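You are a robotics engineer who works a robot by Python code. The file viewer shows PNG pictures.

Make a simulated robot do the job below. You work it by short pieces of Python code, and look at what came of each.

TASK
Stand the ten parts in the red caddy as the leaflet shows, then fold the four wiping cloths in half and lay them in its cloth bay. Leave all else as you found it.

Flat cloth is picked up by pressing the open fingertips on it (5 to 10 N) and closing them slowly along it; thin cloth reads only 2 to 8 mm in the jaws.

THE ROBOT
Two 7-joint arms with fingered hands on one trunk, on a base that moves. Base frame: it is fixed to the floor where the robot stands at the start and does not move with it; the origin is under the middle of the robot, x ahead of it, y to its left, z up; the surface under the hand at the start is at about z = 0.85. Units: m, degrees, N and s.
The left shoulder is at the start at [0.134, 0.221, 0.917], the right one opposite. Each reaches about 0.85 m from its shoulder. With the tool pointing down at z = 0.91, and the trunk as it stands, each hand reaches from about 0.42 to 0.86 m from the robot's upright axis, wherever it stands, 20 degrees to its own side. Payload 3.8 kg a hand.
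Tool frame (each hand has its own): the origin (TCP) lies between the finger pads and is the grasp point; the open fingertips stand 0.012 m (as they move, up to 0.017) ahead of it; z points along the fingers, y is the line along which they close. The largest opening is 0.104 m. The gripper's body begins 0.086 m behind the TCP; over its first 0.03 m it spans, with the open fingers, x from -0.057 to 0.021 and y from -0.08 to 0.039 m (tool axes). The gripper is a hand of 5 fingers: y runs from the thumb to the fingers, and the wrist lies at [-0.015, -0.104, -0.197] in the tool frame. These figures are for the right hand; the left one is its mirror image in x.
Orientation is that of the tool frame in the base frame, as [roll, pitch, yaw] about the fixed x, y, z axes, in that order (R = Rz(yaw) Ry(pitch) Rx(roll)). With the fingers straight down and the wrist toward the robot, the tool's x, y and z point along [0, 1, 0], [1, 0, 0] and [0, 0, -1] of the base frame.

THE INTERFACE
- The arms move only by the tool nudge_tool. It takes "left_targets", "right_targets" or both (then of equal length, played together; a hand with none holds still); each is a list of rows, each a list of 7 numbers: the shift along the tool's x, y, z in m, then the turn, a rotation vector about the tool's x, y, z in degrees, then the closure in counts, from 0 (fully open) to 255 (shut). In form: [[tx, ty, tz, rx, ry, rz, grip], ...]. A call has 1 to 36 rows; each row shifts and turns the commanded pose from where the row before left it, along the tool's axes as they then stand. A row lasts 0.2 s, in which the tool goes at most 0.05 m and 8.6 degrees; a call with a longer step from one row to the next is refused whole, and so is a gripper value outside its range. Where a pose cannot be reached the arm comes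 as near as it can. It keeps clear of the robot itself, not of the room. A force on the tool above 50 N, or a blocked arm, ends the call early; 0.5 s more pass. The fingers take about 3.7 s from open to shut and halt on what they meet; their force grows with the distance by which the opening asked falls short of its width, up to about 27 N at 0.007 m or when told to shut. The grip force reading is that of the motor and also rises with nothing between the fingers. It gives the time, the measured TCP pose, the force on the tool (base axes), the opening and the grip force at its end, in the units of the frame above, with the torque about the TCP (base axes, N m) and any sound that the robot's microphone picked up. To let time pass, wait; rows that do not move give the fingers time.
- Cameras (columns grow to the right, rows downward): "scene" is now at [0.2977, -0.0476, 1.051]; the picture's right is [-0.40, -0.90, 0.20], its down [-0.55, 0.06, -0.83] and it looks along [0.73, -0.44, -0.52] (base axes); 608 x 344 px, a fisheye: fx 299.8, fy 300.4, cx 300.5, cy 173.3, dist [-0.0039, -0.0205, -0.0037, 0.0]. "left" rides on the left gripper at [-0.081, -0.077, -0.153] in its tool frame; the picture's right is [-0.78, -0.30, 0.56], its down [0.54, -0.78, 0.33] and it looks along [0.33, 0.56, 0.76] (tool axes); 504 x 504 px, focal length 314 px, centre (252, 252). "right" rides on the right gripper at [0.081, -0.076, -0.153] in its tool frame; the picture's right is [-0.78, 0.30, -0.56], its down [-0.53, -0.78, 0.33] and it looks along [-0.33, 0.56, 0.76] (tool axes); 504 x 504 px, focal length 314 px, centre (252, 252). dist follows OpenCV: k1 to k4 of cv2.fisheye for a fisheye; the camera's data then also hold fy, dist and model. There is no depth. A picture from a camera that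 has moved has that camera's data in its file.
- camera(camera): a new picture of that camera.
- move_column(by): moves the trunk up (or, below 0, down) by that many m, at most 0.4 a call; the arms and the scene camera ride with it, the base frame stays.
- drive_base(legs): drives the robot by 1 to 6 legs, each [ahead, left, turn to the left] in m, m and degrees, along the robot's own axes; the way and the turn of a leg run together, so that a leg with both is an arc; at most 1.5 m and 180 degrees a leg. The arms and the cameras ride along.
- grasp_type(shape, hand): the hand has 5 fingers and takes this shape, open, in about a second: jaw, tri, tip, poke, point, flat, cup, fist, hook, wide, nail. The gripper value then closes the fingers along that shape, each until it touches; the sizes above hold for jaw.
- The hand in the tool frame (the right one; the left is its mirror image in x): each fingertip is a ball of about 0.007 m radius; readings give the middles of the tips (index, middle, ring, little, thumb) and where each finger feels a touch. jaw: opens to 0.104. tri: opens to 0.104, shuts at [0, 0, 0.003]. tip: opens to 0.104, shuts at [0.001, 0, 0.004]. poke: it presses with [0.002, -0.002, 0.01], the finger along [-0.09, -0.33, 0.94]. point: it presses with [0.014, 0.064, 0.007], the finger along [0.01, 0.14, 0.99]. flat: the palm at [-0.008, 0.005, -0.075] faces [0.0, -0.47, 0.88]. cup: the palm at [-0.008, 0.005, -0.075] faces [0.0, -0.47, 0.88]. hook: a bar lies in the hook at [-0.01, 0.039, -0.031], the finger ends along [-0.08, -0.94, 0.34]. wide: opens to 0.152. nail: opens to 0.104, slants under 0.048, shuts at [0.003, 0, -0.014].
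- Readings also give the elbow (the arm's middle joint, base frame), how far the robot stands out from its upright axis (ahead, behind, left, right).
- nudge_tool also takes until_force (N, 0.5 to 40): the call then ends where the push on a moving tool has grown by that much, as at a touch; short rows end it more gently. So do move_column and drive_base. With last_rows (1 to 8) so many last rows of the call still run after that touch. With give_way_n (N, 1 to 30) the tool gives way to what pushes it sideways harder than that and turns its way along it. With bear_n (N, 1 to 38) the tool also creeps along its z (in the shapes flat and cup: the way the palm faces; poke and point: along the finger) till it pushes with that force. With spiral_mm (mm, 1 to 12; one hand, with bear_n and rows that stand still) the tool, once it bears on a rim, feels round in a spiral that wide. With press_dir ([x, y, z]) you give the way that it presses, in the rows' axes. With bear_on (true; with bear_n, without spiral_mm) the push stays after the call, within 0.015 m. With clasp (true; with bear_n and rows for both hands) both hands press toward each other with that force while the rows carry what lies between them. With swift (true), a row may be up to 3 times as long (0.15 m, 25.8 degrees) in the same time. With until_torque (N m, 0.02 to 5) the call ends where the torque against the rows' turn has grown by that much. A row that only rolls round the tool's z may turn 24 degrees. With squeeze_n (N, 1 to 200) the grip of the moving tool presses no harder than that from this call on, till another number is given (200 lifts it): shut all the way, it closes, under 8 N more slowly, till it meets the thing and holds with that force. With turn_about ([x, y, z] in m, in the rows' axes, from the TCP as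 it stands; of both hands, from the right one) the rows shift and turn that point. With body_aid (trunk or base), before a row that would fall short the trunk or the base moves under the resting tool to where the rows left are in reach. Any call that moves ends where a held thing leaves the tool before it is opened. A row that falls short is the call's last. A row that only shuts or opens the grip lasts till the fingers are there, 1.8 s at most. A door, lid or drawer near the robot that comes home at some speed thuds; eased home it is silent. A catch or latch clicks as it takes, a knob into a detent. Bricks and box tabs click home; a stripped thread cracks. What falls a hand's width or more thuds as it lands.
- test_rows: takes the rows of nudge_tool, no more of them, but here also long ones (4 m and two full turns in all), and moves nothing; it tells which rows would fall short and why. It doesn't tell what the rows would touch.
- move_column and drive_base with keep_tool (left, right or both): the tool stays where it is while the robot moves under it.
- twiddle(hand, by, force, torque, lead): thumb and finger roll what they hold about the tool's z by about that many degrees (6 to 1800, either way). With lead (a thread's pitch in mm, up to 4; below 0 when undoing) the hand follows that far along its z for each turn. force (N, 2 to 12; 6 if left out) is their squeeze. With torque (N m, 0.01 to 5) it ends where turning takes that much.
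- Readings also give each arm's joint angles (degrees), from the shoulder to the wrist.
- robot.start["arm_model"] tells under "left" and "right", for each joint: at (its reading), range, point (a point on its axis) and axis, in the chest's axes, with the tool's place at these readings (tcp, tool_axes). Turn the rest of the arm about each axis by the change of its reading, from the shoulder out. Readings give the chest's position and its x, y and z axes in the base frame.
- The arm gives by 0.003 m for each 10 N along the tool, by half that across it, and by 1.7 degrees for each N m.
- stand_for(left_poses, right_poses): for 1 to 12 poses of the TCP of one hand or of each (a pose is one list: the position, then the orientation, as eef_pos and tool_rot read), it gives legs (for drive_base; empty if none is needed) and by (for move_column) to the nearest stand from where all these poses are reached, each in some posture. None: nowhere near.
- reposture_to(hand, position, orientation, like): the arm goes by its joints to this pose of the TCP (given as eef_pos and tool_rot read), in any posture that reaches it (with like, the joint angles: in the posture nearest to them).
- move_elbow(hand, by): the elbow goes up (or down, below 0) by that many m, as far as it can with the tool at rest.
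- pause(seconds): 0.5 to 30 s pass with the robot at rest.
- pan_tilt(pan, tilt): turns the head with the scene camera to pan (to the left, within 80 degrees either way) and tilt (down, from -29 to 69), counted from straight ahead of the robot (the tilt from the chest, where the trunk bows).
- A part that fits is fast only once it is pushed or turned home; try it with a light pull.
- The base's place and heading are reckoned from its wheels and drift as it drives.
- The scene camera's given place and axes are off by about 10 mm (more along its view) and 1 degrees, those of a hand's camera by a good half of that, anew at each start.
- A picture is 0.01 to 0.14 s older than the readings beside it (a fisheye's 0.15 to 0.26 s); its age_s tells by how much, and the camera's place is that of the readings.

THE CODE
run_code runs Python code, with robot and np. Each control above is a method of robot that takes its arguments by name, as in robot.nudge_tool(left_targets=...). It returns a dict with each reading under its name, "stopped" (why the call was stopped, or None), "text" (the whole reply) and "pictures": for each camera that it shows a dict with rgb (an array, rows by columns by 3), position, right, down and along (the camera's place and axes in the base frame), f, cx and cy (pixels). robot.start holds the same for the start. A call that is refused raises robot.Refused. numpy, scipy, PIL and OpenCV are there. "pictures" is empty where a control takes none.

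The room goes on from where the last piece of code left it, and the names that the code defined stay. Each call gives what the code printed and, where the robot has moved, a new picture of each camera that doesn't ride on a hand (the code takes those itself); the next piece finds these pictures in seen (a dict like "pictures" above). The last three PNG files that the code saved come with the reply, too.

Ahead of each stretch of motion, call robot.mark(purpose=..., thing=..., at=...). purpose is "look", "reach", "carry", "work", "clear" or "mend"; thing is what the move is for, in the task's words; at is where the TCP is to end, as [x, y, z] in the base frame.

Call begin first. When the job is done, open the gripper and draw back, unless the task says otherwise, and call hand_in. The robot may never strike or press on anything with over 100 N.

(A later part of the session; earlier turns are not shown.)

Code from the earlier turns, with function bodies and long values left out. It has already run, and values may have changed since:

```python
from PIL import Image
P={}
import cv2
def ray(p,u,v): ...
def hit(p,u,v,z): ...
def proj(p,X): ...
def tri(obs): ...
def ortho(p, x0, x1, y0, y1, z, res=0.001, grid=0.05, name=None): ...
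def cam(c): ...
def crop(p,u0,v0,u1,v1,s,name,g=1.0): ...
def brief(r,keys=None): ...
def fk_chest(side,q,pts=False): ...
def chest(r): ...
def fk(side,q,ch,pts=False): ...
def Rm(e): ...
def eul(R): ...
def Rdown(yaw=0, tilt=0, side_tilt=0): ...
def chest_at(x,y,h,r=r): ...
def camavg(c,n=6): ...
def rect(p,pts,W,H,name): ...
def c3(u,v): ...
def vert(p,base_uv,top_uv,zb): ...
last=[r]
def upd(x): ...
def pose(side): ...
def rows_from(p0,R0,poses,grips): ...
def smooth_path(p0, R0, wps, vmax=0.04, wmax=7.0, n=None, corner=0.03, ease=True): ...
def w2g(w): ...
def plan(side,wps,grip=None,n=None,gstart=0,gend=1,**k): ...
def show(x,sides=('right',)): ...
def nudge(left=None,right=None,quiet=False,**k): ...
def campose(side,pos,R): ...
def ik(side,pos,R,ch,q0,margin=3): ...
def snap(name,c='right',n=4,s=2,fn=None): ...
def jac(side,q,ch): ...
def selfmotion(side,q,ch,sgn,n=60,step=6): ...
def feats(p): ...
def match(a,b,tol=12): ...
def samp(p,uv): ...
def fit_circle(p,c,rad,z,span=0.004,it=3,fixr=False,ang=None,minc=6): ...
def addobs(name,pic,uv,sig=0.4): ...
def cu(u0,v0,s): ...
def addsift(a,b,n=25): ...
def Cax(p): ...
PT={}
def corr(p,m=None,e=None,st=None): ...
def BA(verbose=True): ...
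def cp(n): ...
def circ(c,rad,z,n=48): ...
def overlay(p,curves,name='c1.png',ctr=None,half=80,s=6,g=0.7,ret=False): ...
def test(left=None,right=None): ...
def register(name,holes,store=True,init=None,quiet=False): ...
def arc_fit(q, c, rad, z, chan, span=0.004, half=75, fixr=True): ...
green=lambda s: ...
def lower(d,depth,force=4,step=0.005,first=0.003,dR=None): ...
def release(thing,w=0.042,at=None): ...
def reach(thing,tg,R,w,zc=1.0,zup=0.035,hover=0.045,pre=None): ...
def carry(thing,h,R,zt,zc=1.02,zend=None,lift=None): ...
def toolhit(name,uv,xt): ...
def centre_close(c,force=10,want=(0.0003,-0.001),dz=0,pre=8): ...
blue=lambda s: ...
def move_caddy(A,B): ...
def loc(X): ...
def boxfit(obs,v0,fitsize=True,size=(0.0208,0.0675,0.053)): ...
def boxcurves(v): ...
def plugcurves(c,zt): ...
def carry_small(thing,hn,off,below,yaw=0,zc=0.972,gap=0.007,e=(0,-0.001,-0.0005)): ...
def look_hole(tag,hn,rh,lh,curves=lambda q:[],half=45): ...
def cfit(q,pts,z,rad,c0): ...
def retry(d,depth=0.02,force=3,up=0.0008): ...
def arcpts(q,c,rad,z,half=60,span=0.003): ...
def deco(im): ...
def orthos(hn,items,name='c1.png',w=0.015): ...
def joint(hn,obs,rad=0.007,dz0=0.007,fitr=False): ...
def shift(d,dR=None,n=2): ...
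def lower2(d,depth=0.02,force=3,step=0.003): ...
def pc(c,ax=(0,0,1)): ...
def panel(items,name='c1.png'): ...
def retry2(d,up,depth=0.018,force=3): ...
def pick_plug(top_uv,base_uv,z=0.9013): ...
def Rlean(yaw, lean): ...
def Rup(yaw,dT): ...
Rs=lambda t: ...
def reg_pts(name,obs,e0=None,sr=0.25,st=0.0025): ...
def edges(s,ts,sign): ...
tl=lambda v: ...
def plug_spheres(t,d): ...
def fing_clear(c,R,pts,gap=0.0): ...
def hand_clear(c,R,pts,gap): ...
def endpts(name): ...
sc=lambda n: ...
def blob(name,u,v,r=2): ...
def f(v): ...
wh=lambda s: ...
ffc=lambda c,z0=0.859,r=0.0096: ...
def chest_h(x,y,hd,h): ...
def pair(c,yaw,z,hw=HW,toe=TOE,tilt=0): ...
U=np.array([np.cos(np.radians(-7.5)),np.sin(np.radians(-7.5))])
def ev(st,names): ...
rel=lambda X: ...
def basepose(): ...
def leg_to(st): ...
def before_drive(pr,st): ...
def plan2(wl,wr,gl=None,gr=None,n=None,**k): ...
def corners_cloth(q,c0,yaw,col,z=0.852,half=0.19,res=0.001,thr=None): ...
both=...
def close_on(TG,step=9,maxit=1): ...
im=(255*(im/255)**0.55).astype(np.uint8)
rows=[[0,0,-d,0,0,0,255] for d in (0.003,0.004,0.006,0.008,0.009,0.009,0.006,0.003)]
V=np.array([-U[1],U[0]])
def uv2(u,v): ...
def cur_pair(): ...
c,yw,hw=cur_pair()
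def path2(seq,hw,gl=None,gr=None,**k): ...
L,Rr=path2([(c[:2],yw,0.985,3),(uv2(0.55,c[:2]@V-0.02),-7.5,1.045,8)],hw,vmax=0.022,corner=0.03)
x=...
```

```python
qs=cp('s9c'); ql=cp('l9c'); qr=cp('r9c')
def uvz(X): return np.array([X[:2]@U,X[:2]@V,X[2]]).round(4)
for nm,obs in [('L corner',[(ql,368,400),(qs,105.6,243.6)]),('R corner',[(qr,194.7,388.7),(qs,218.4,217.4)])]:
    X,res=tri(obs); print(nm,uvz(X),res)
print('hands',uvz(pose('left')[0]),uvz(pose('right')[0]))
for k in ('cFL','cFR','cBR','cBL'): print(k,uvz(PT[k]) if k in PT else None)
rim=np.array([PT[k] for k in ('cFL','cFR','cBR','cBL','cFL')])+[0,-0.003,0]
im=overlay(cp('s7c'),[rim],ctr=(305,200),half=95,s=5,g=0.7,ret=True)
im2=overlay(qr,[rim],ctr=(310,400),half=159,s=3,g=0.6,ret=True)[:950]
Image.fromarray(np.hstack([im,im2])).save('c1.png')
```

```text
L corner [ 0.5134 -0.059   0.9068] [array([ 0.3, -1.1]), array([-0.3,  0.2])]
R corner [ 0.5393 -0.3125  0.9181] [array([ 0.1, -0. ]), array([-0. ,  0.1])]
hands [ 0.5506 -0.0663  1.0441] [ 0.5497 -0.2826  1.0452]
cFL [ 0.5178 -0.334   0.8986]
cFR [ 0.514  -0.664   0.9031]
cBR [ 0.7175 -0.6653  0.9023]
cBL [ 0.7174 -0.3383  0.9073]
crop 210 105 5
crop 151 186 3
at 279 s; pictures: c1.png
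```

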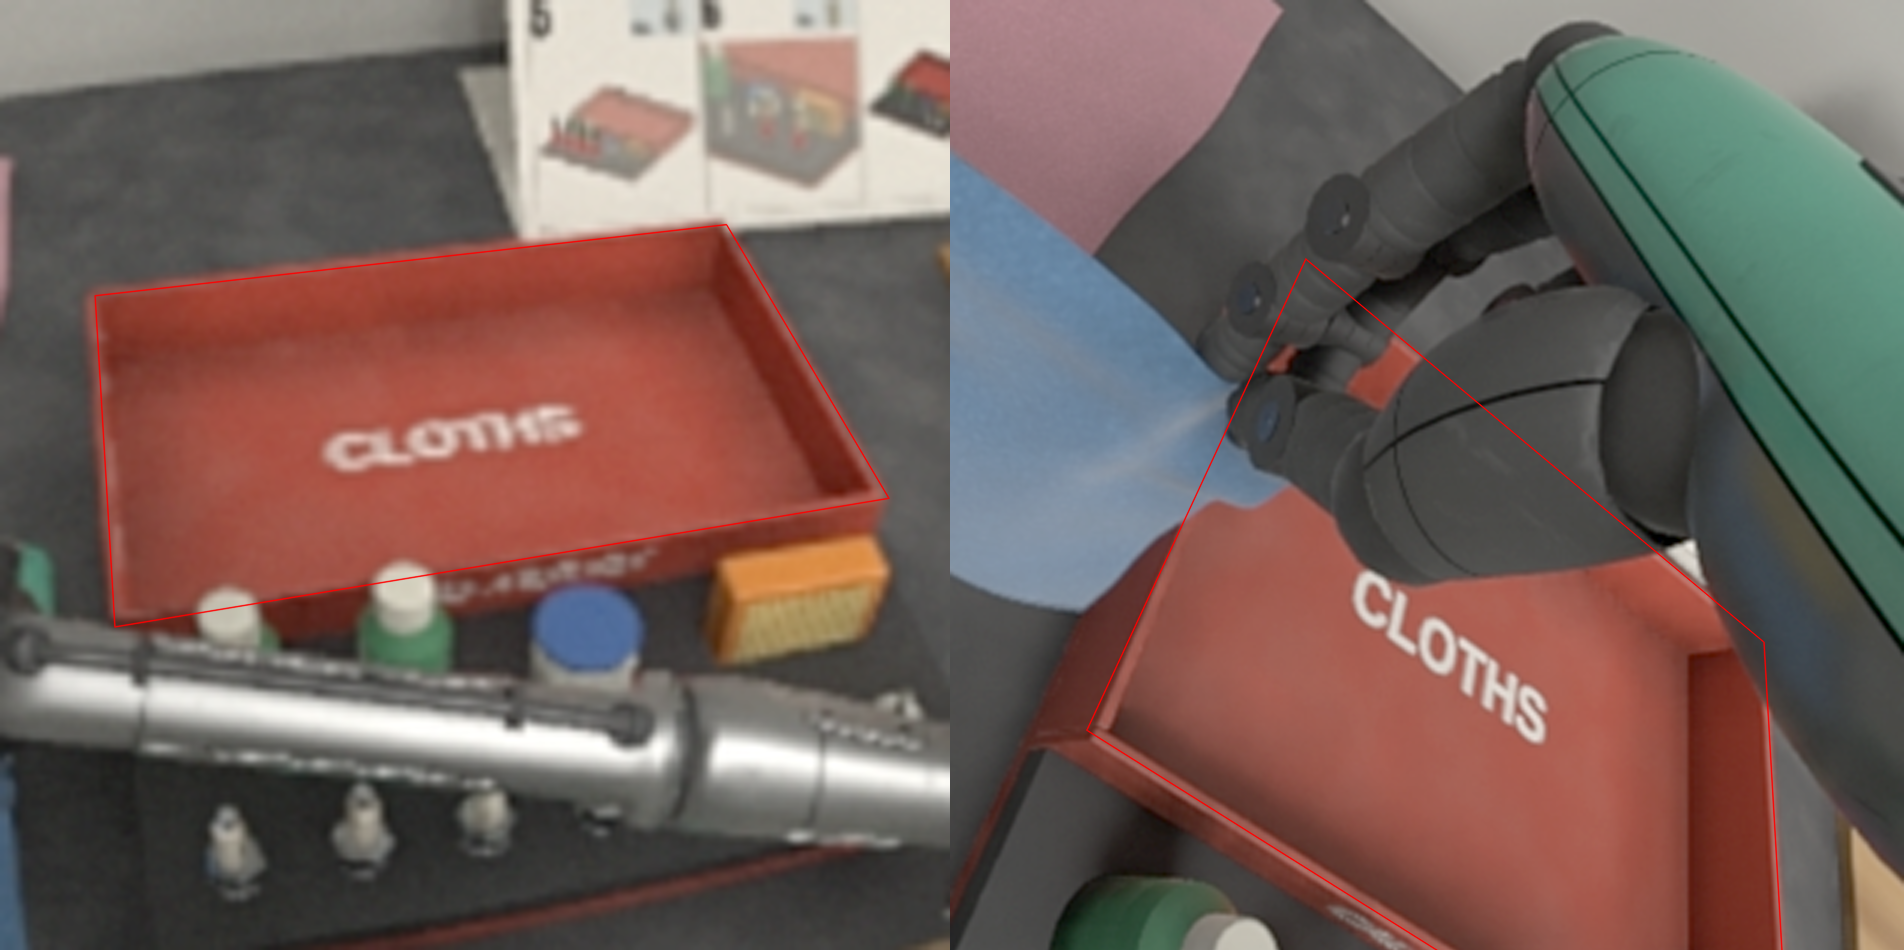

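```python
c,yw,hw=cur_pair(); vb=-0.492
L,Rr=path2([(uv2(0.565,-0.22),-7.5,1.065,8),(uv2(0.578,vb+0.02),-7.5,1.065,8),(uv2(0.578,vb),-7.5,1.04,8),(uv2(0.57,vb),-7.5,1.008,6),(uv2(0.515,vb),-7.5,1.003,4)],hw,vmax=0.025,corner=0.015); print(len(L))
if test(L,Rr):
    robot.mark(purpose='carry',thing='blue wiping cloth',at=pair(uv2(0.668,vb),-7.5,0.883)['right'][0].tolist())
    x=nudge(L,Rr); both('10c'); snap('s10c','scene',n=4,s=0); crop(P['s10c'],170,90,430,290,5,'c2.png',0.7)
```

```text
24
TEST: every row is in reach
t 284.2 stopped: None
left [0.4601, -0.4482, 1.0033] [176.2, 0.1, 74.6] F [0.4, 0.2, -0.1] T [-0.04, 0.03, -0.02] w 0.0056 gf 26.9 q [55.3, 15.3, -53.8, 108.7, 20.5, -97.6, 51.8]
right [0.4307, -0.6621, 1.0045] [176.0, 0.1, 90.2] F [0.0, -0.2, -0.1] T [0.03, 0.01, 0.0] w 0.0 gf 27.0 q [46.7, 67.7, -40.2, 122.6, 52.6, -69.8, 40.1]
  left joints allow a turn about the tool's z of : [210.0, -30.0]
  right joints allow a turn about the tool's z of : [130.0, -200.0]
at 285 s; pictures: scene, c1.png, c2.png
```

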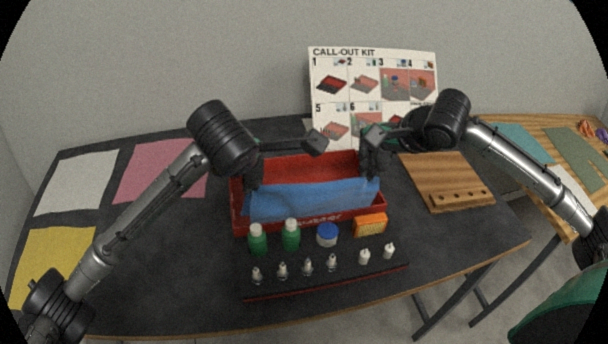

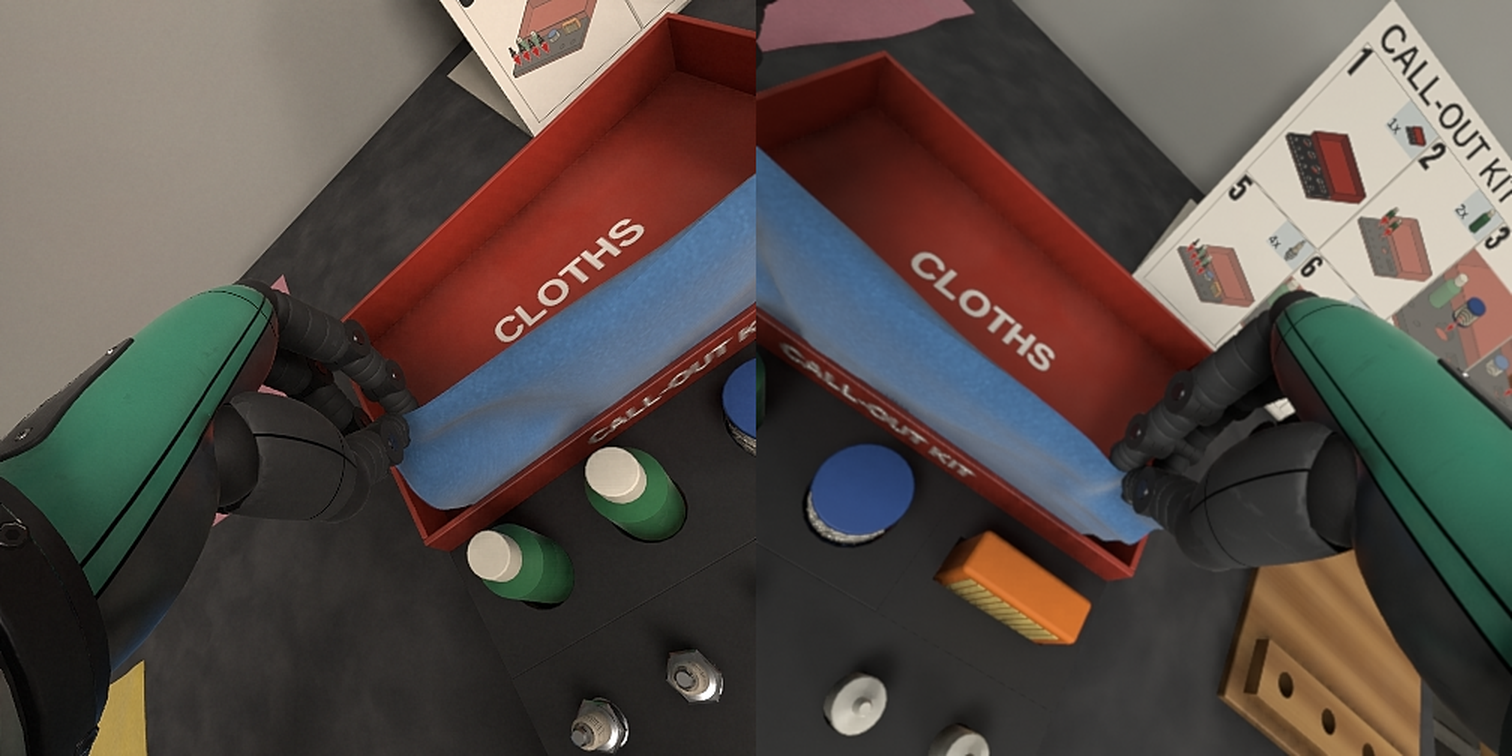

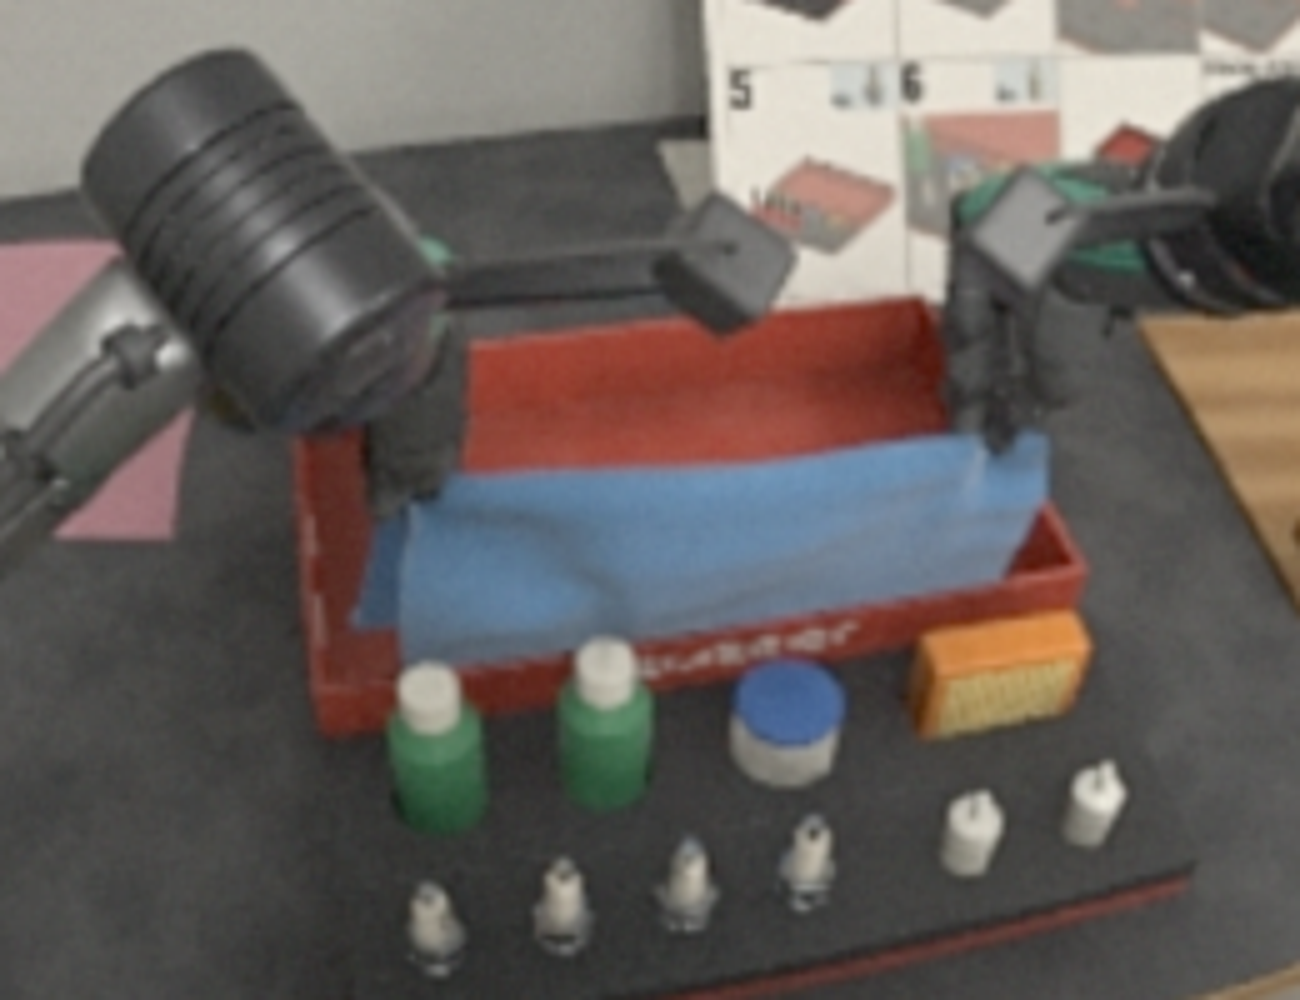

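```python
print('far-left corner',[uvz(hit(cp('s10c'),241.4,214.4,z)) for z in (0.87,0.885)])
c,yw,hw=cur_pair()
L,Rr=path2([(uv2(0.524,vb),-7.5,0.984,4),(uv2(0.60,vb),-7.5,0.932,0),(uv2(0.668,vb),-7.5,0.885,-4)],hw,vmax=0.016,corner=0.02); print(len(L))
if test(L,Rr):
    x=nudge(L,Rr); both('11c'); snap('s11c','scene',n=4,s=0); crop(P['s11c'],190,110,420,270,6,'c2.png',0.7)
```

```text
far-left corner [array([ 0.5812, -0.3575,  0.87  ]), array([ 0.5677, -0.358 ,  0.885 ])]
18
TEST: every row is in reach
t 288.7 stopped: None
left [0.6126, -0.4691, 0.8859] [-176.4, 0.0, 74.2] F [0.0, 0.2, -0.2] T [-0.04, -0.01, -0.01] w 0.0056 gf 27.6 q [64.0, -0.7, -52.4, 51.6, 25.1, -67.2, 33.8]
right [0.5833, -0.6825, 0.8855] [-176.1, 0.2, 90.6] F [0.3, -0.1, -0.1] T [0.02, 0.03, 0.0] w 0.0 gf 26.7 q [58.7, 35.1, -49.7, 69.2, 48.2, -62.7, 15.9]
  left joints allow a turn about the tool's z of : [50.0, -40.0]
  right joints allow a turn about the tool's z of : [90.0, -50.0]
at 289 s; pictures: scene, c1.png, c2.png
```

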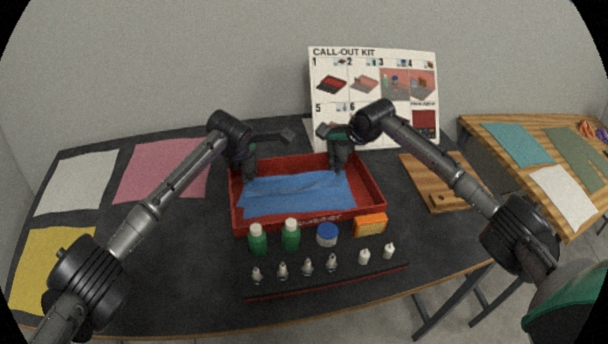

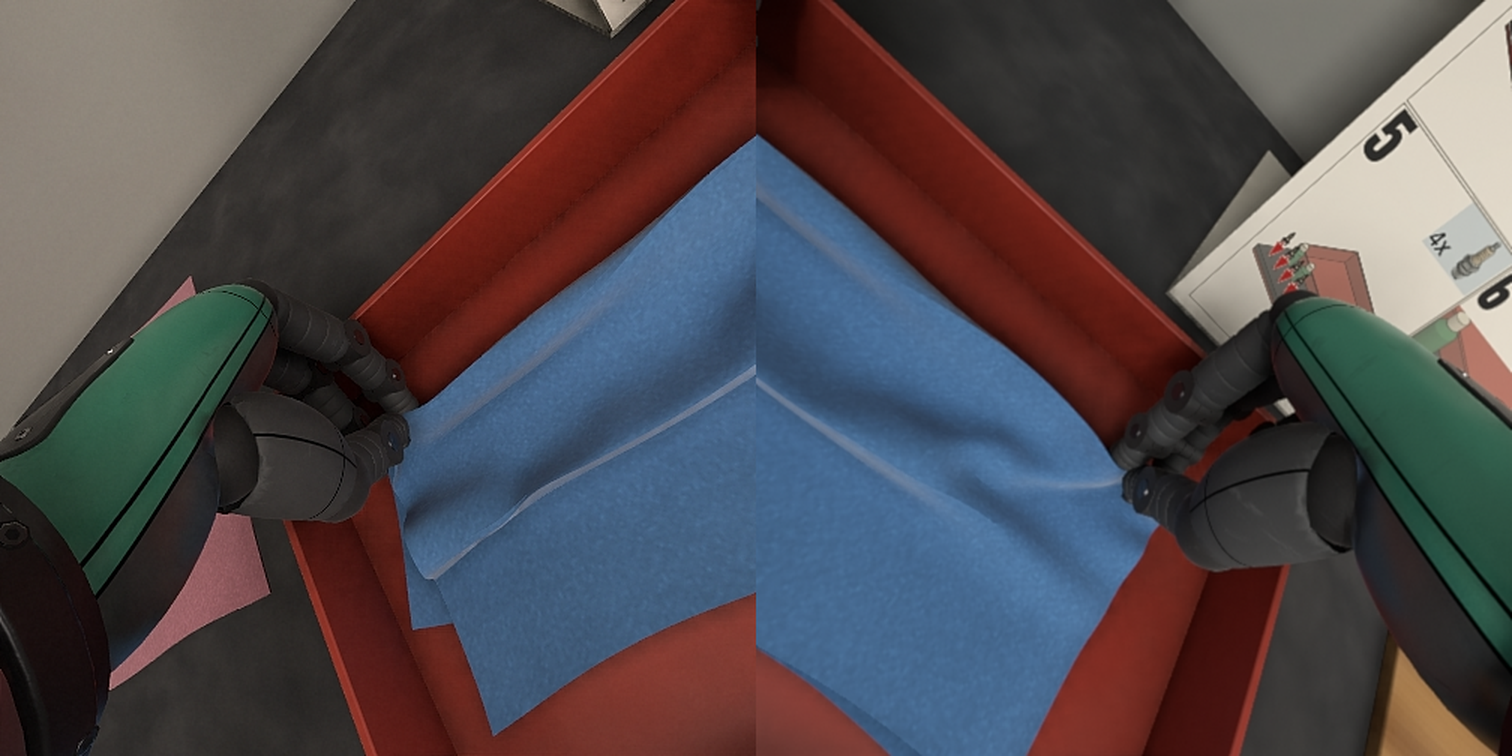

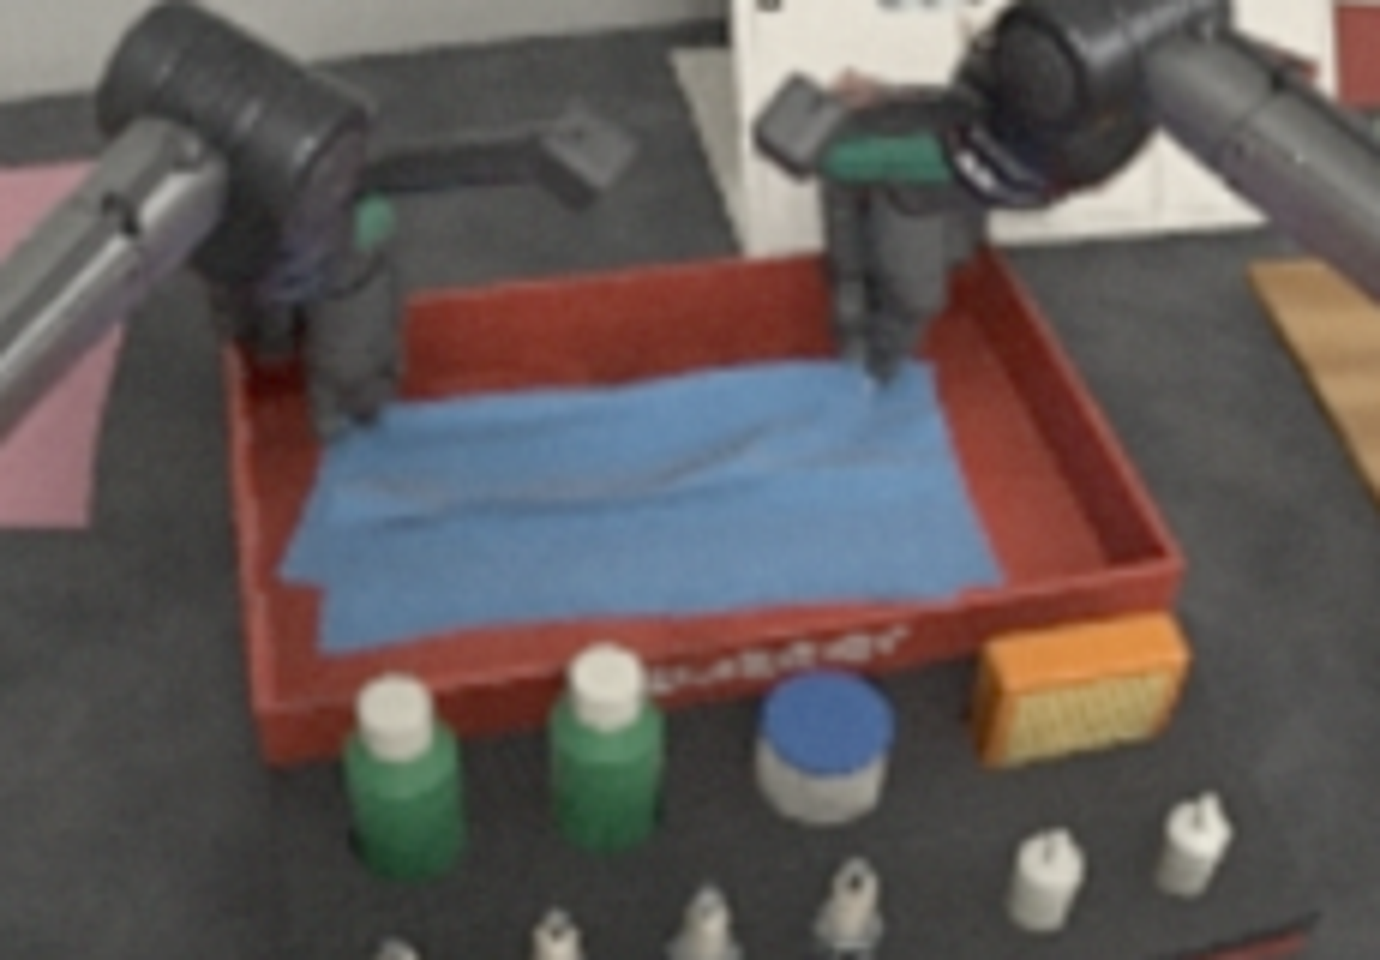

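```python
def ortho_uv(q,u0,u1,v0,v1,z,res=0.0005,g=0.7,grid=0.02):
    us=np.arange(u1,u0,-res); vs=np.arange(v1,v0,-res); UU,VV=np.meshgrid(us,vs,indexing='ij')
    X=np.c_[UU.reshape(-1,1)*U+VV.reshape(-1,1)*V,np.full(UU.size,z)]
    uv=proj(q,X).reshape(len(us),len(vs),2).astype(np.float32); im=cv2.remap(q['rgb'],uv[...,0],uv[...,1],cv2.INTER_CUBIC)
    im=np.ascontiguousarray((255*(im/255)**g).astype(np.uint8))
    if grid:
        for t in np.arange(np.ceil(u0/grid)*grid,u1,grid):
            r=int(round((u1-t)/res))
            if r<im.shape[0]: im[r,::6]=(0,255,255); cv2.putText(im,'%.2f'%t,(2,r-2),0,0.35,(255,255,0),1)
        for t in np.arange(np.ceil(v0/grid)*grid,v1,grid):
            c_=int(round((v1-t)/res))
            if c_<im.shape[1]: im[::6,c_]=(0,255,255); cv2.putText(im,'%.2f'%t,(c_+1,10),0,0.3,(255,255,0),1)
    return im
def bayview(tag,z=0.86,name='c3.png'):
    ims=[ortho_uv(cp(c+tag),0.49,0.74,-0.70,-0.31,z) for c in 'lrs']
    Image.fromarray(np.vstack([np.hstack(ims[:2]),np.hstack([ims[2],ims[2]*0])])).save(name)
bayview('11c')
ql=cp('l11c'); qs=cp('s11c')
for nm,obs in [('top L',[(ql,330,490),(qs,190+323/6,110+655/6)]),('bot L',[(ql,275.3,419),(qs,190+278/6,110+580/6)])]:
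    X,res=tri(obs); print(nm,uvz(X),res)
qr=cp('r11c'); print('ridge', uvz(tri([(ql,504*755/756,372/1.5),(qr,0.5,382/1.5)])[0]))
```

```text
top L [ 0.5731 -0.36    0.8638] [array([ 2.9, -0. ]), array([-0.6, -0.3])]
bot L [ 0.6154 -0.347   0.8616] [array([1.7, 0.1]), array([-0.4, -0.2])]
ridge [ 0.6134 -0.4889  0.9035]
at 289 s; pictures: c3.png
```

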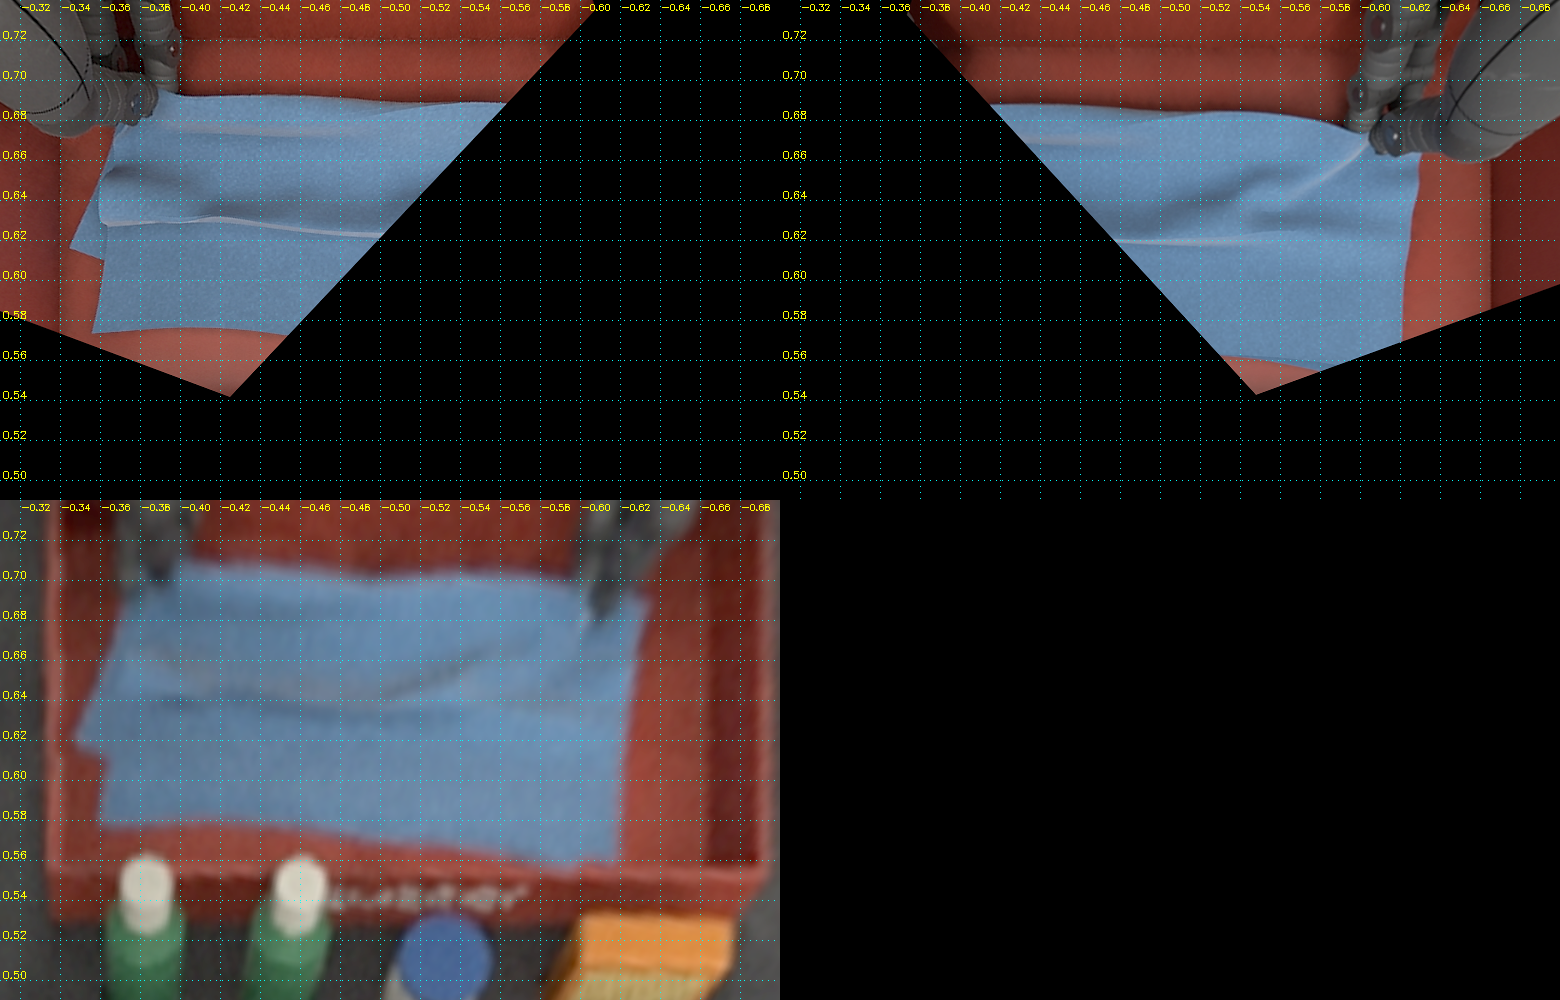

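```python
qr=cp('r11c'); ql=cp('l11c')
X,res=tri([(qr,(1168-756)/1.5,290/1.5),(ql,612/1.5,36/1.5)]); print('leaflet BL',uvz(X),res)
X,res=tri([(cp('r10c'),(1393-756)/1.5,2/1.5),(cp('s10c'),309,46.5)]); print('leaflet TL',uvz(X),res)
print('b1',uvz(PT['b1']),'b2',uvz(PT['b2']))
c,yw,hw=cur_pair(); vb=-0.500
seq1=[(uv2(0.655,-0.492),-7.5,0.96,6),(uv2(0.665,-0.492),-7.5,1.06,20),(uv2(0.772,-0.492),-7.5,1.06,30),(uv2(0.772,-0.494),-7.5,1.015,30)]
L,Rr=path2(seq1,hw,vmax=0.028,corner=0.025); print(len(L)); test(L,Rr)
ch=chest(last[0])
for cc,yy,z,t in seq1+[(uv2(0.557,vb),-7.5,0.888,-2)]:
    prr=pair(cc,yy,z,hw=hw,tilt=t); print([ (np.round(ik(s,*prr[s],ch,last[0][s+'_joint angles'])[0]).tolist(),round(ik(s,*prr[s],ch,last[0][s+'_joint angles'])[1],4)) for s in ('left','right')])
```

```text
leaflet BL [ 0.7804 -0.5774  0.855 ] [array([ 1.1, -1.2]), array([1.2, 1.5])]
leaflet TL [ 0.9334 -0.5899  1.1144] [array([0.7, 0.1]), array([-0.3,  0.1])]
b1 [ 0.4794 -0.3779  0.8762] b2 [ 0.4787 -0.4438  0.8765]
17
TEST: every row is in reach
[([62.0, 7.0, -52.0, 74.0, 19.0, -74.0, 41.0], np.float64(0.0)), ([56.0, 44.0, -45.0, 87.0, 46.0, -63.0, 23.0], np.float64(0.0))]
[([64.0, 9.0, -50.0, 85.0, 13.0, -75.0, 43.0], np.float64(0.0)), ([56.0, 48.0, -39.0, 97.0, 42.0, -60.0, 27.0], np.float64(0.0))]
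[([71.0, 2.0, -51.0, 57.0, 8.0, -50.0, 43.0], np.float64(0.0)), ([64.0, 35.0, -42.0, 71.0, 38.0, -41.0, 18.0], np.float64(0.0))]
[([68.0, 1.0, -52.0, 54.0, 4.0, -45.0, 47.0], np.float64(0.0)), ([60.0, 34.0, -43.0, 69.0, 37.0, -36.0, 19.0], np.float64(0.0))]
[([50.0, 11.0, -56.0, 89.0, 18.0, -82.0, 47.0], np.float64(0.0)), ([44.0, 56.0, -47.0, 103.0, 46.0, -63.0, 32.0], np.float64(0.0))]
at 289 s; pictures: scene
```

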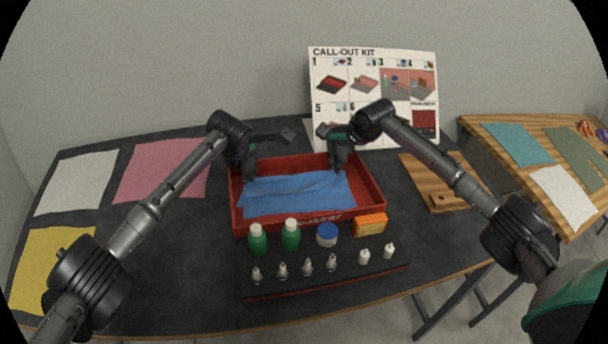

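```python
seq1=[(uv2(0.655,-0.492),-7.5,0.96,6),(uv2(0.665,-0.492),-7.5,1.06,18),(uv2(0.77,-0.492),-7.5,1.06,26),(uv2(0.77,-0.494),-7.5,1.025,26)]
L,Rr=path2(seq1,hw,vmax=0.026,corner=0.02); print(len(L))
if test(L,Rr):
    robot.mark(purpose='mend',thing='blue wiping cloth',at=pair(uv2(0.557,vb),-7.5,0.888)['right'][0].tolist())
    x=nudge(L,Rr); both('12c'); snap('s12c','scene',n=4,s=0); crop(P['s12c'],190,70,420,260,5,'c2.png',0.7)
```

```text
17
TEST: every row is in reach
t 292.5 stopped: None
left [0.7133, -0.4826, 1.0242] [154.2, 0.0, 74.5] F [0.5, -0.1, -0.4] T [0.0, 0.01, -0.02] w 0.0056 gf 27.0 q [71.1, 0.7, -52.3, 52.1, 10.5, -49.0, 42.3]
right [0.6849, -0.6968, 1.0243] [154.2, 0.1, 90.6] F [-0.1, 0.1, -0.3] T [-0.03, -0.03, -0.05] w 0.0 gf 27.3 q [64.2, 34.1, -45.1, 67.5, 40.7, -41.3, 16.9]
  left joints allow a turn about the tool's z of : [50.0, -40.0]
  right joints allow a turn about the tool's z of : [90.0, -50.0]
at 293 s; pictures: scene, c1.png, c2.png
```

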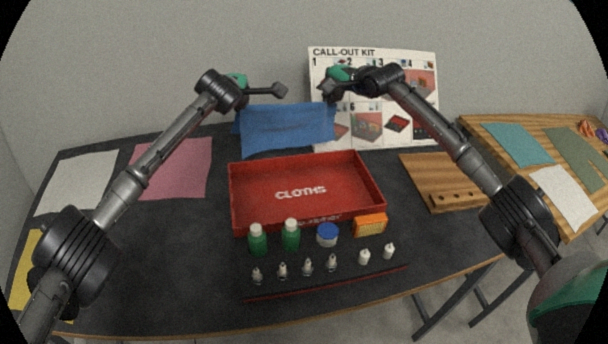

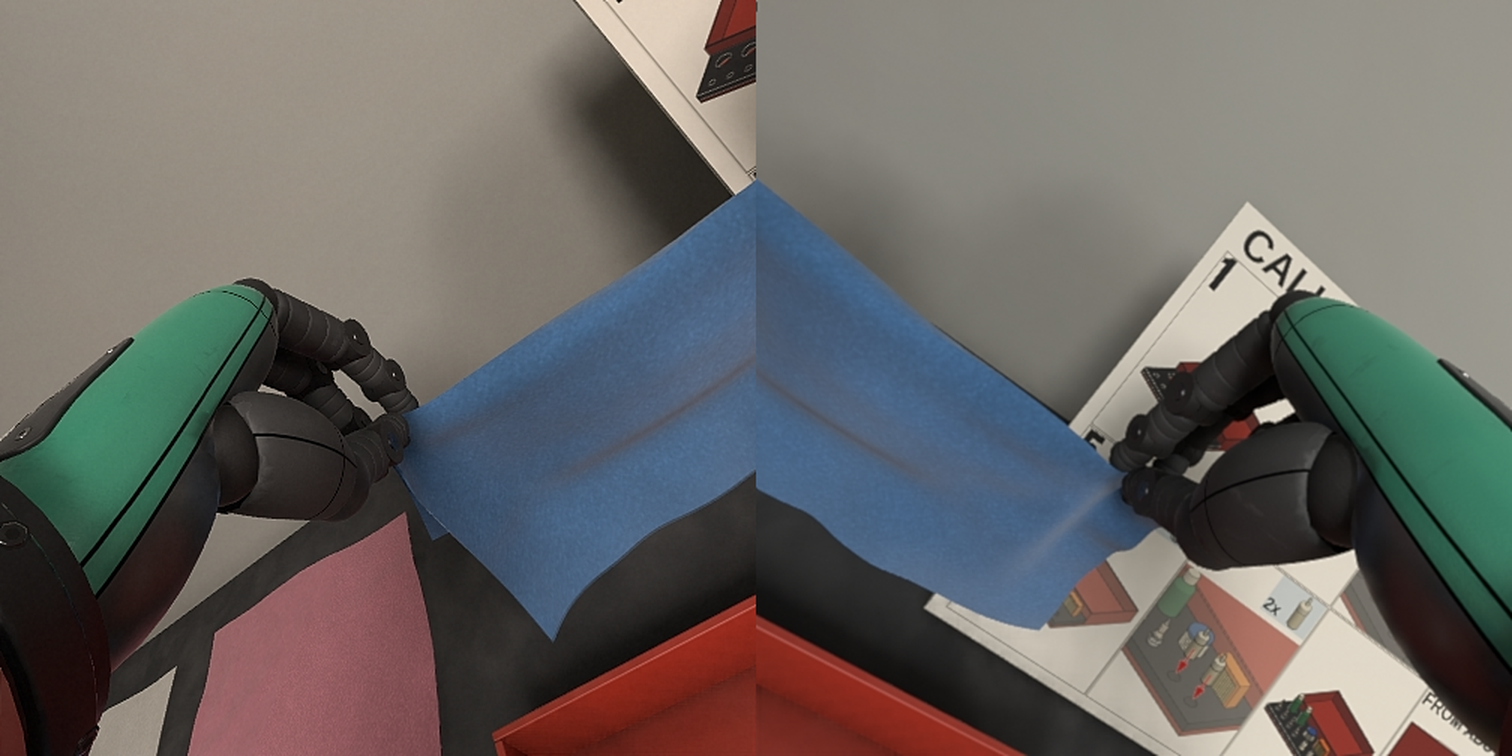

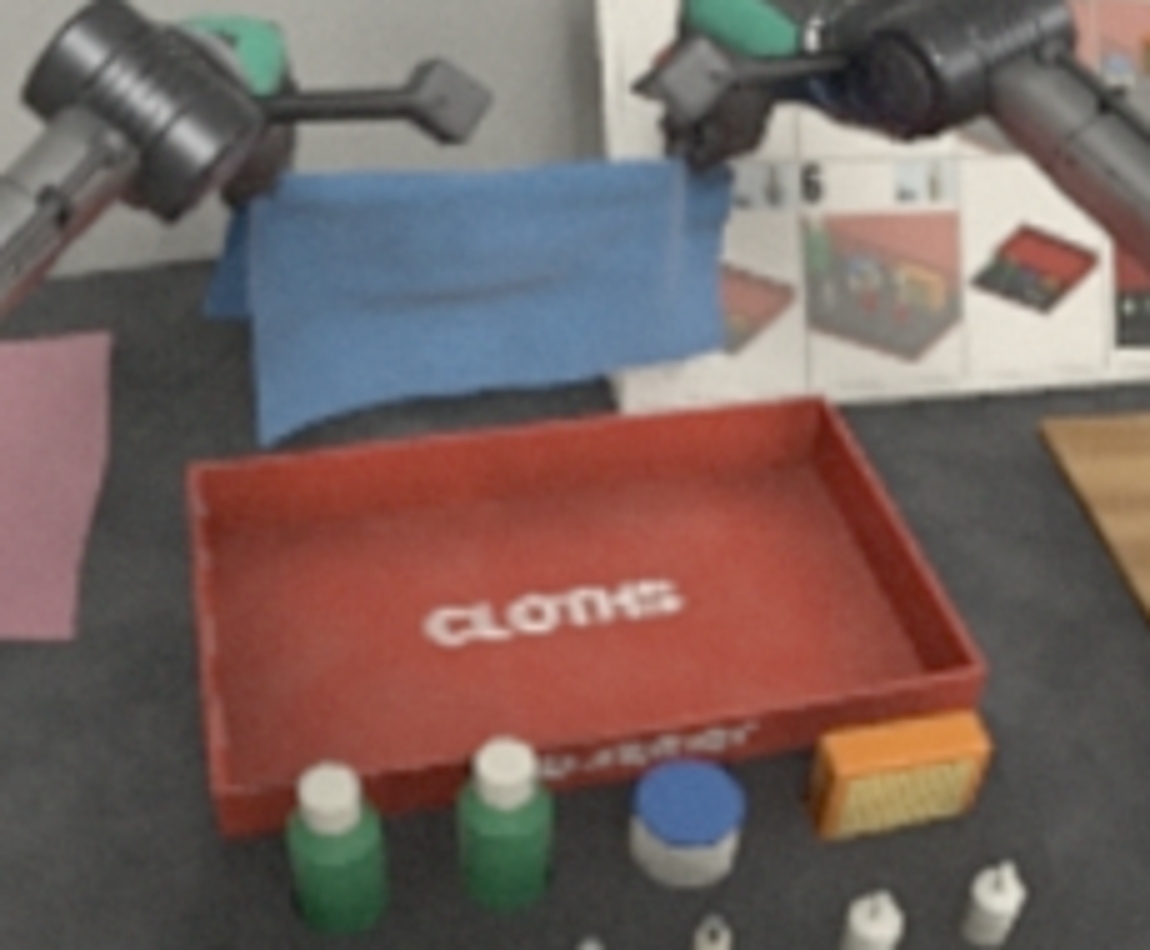

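```python
qs=cp('s12c'); ql=cp('l12c'); qr=cp('r12c'); S5=lambda a,b:(190+(a+.5)/5-.5,70+(b+.5)/5-.5)
hl=uvz(pose('left')[0]); hr=uvz(pose('right')[0]); print(hl,hr)
for nm,obs,h_ in [('near L',[(ql,555/1.5,641/1.5),(qs,*S5(262,446))],hl),('far L',[(ql,433/1.5,540/1.5),(qs,*S5(204,316))],hl),('near R',[(qr,(1042-756)/1.5,629/1.5),(qs,*S5(724,348))],hr)]:
    X,res=tri(obs); d=uvz(X)-h_; print(nm,uvz(X),d,np.hypot(d[0],d[2]).round(4),res)
```

```text
[ 0.7702 -0.3854  1.0242] [ 0.77   -0.6014  1.0243]
near L [ 0.753  -0.3763  0.8883] [-0.0172  0.0091 -0.1359] 0.137 [array([-1.2, -0. ]), array([0.3, 0.1])]
far L [ 0.8001 -0.3534  0.942 ] [ 0.0299  0.032  -0.0822] 0.0875 [array([0.5, 0.2]), array([-0.1, -0.1])]
near R [ 0.769  -0.6286  0.9048] [-0.001  -0.0272 -0.1195] 0.1195 [array([-1.4, -0.8]), array([ 0.4, -0.1])]
at 293 s; pictures: none, as the robot has not moved
```

```python
def sim2d(path,Ls,angs,c=0.03,mu=0.6,floor=0.86,T=None,speed=0.08,damp=6.0,l0=0.008,hold=(0.0,0.003)):
    # path: list (u,z,tilt); two clamped chains; returns snapshots
    path=np.array(path,float); s=np.r_[0,np.cumsum(np.linalg.norm(np.diff(path[:,:2],axis=0),axis=1))]; dt=0.0006; T0=1.2; T1=s[-1]/speed; N=int((T0+T1+0.5)/dt)
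    out=[]
    for L,a in zip(Ls,angs):
        n=int(round(L/l0)); l=L/n; k=9.81*c**3/l**4
        def ends(t):
            x=np.clip((t-T0)/T1,0,1)*s[-1]; u,z,ti=[np.interp(x,s,path[:,i]) for i in range(3)]; th=np.radians(ti+a); tr=np.radians(ti)
            p=np.array([u,z])+hold[0]*np.array([np.cos(tr),np.sin(tr)])+hold[1]*np.array([np.sin(tr),-np.cos(tr)]); d=np.array([np.sin(th),-np.cos(th)]); return p-d*l,p
        g0,g1=ends(0); X=np.vstack([g0,g1+np.arange(n+1)[:,None]*l*np.array([0,-1.])]); Vv=np.zeros_like(X); w=np.ones(n+2); w[:2]=0; snaps=[]
        for it in range(N):
            t=it*dt; D=X[:-2]-2*X[1:-1]+X[2:]; F=np.zeros_like(X); F[:-2]-=k*D; F[1:-1]+=2*k*D; F[2:]-=k*D; F[:,1]-=9.81
            Vv=(Vv+F*dt)*(1-damp*dt); Y=X+Vv*dt; Y[0],Y[1]=ends(t)
            for r in range(3):
                for o in (1,2):
                    i=np.arange(o,n+1,2); d=Y[i+1]-Y[i]; m=np.linalg.norm(d,axis=1,keepdims=True); cc=d*(1-l/m)/(w[i]+w[i+1])[:,None]; Y[i]+=cc*w[i][:,None]; Y[i+1]-=cc*w[i+1][:,None]
            # contacts
            fl=np.where((Y[:,0]>0.516)&(Y[:,0]<0.716),floor,0.853); nrm=np.zeros_like(Y); pen=np.maximum(fl-Y[:,1],0); nrm[pen>0]=[0,1]
            for uw in (0.518,0.716):
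                q=np.c_[np.full(len(Y),uw),np.minimum(Y[:,1],0.901)]; dd=Y-q; m=np.linalg.norm(dd,axis=1); pw=np.maximum(0.005-m,0); Y+=dd/np.maximum(m,1e-9)[:,None]*pw[:,None]*w[:,None]
            Y[:,1]+=pen*w; dx=Y[:,0]-X[:,0]; Y[:,0]-=np.sign(dx)*np.minimum(np.abs(dx),mu*pen)*w
            Vv=(Y-X)/dt; X=Y
            if t>=T0 and (it%int(T1/5/dt)==0) or it==N-1: snaps.append(X[1:].copy())
        out.append(snaps)
    return out
def draw2d(outs,labels,name='c1.png'):
    ims=[]
    for out,lb in zip(outs,labels):
        im=np.full((440,620,3),255,np.uint8); f=lambda X:np.c_[(X[:,0]-0.5)*2000,(1.06-X[:,1])*2000].round().astype(np.int32)
        cv2.polylines(im,[f(np.array([[0.518,0.905],[0.518,0.86],[0.716,0.86],[0.716,0.905]]))],False,(0,0,0),2)
        for sn,col in zip(out,((0,0,255),(255,0,0))):
            for i,X in enumerate(sn): cv2.polylines(im,[f(X)],False,col if i==len(sn)-1 else tuple(int(150+0.4*v) for v in col),2 if i==len(sn)-1 else 1,cv2.LINE_AA)
        cv2.putText(im,lb+' hems '+' '.join('%.3f'%s_[-1][-1,0] for s_ in out),(5,15),0,0.5,(0,0,0),1); ims.append(im)
    while len(ims)%2: ims.append(ims[0]*0+255)
    Image.fromarray(np.vstack([np.hstack(ims[i:i+2]) for i in range(0,len(ims),2)])).save(name)
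import time; t0=time.time()
first=[(0.575,1.04,8),(0.57,1.008,6),(0.515,1.003,4),(0.524,0.984,4),(0.60,0.932,0),(0.668,0.885,-4)]
p2=[(0.725,1.05,20),(0.712,1.025,20),(0.70,0.99,20),(0.665,0.945,18),(0.605,0.885,10)]
outs=[sim2d(first,(0.14,0.093),(-50,10),hold=(0.011,0)),sim2d(p2,(0.14,0.093),(-50,10),hold=(0.011,0)),sim2d(p2,(0.12,0.105),(-20,20)),sim2d(p2,(0.14,0.093),(-50,10),hold=(0.011,0),mu=0.3,c=0.025)]
draw2d(outs,['first','p2 left','p2 right','p2 left soft']); print(time.time()-t0)
```

```text
12.498141288757324
at 293 s; pictures: c1.png
```

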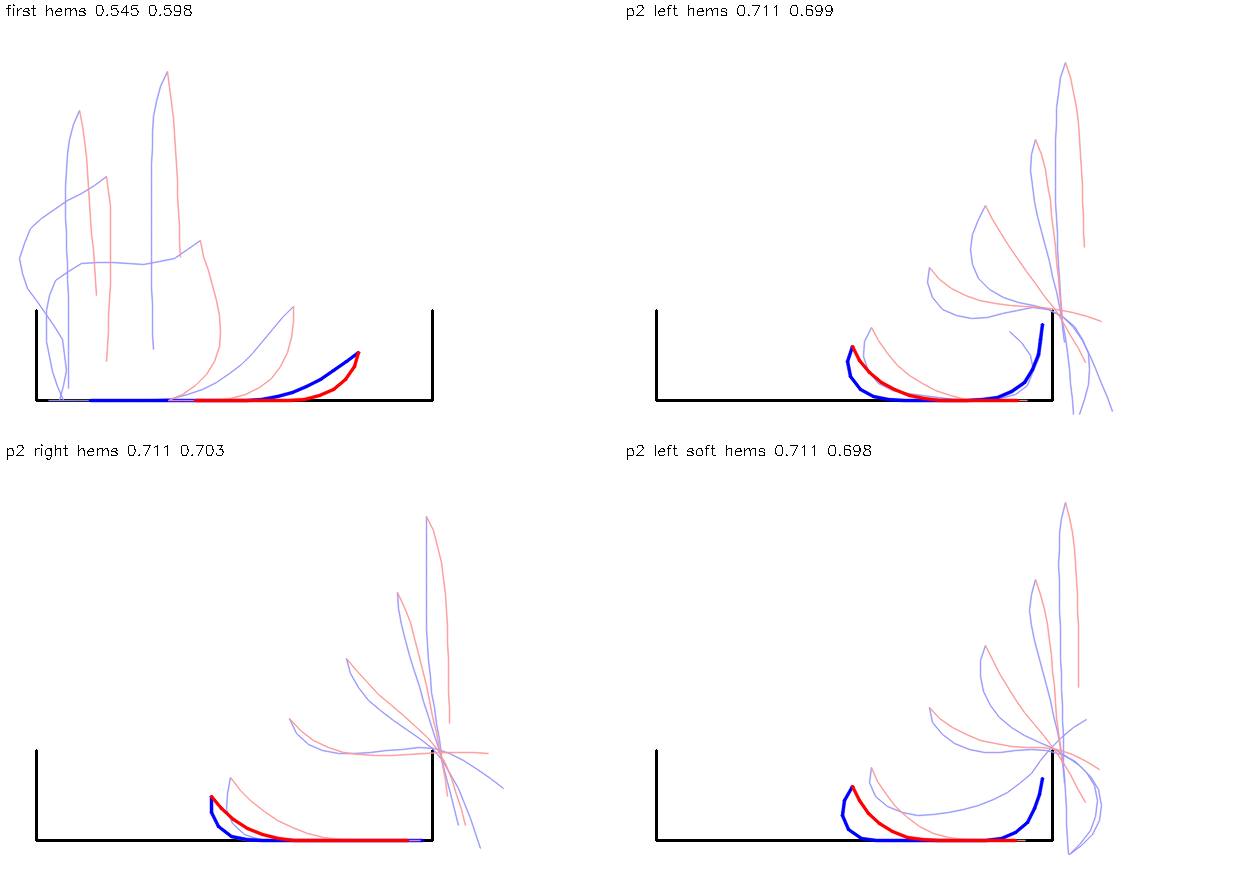

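```python
p3=[(0.70,1.05,26),(0.70,1.0,26),(0.675,0.975,26),(0.668,0.94,22),(0.635,0.905,14),(0.592,0.887,8)]
outs=[sim2d(p3,(0.14,0.093),(-60,10),hold=(0.011,0),c=0.045,l0=0.01),sim2d(p3,(0.14,0.093),(-50,10),hold=(0.011,0),c=0.03,mu=0.4),sim2d(p3,(0.12,0.105),(-20,20),c=0.03),sim2d(p3,(0.12,0.105),(-30,20),c=0.045,l0=0.01,mu=0.4)]
draw2d(outs,['left stiff','left soft','right soft','right stiff'])
```

```text
at 293 s; pictures: c1.png
```

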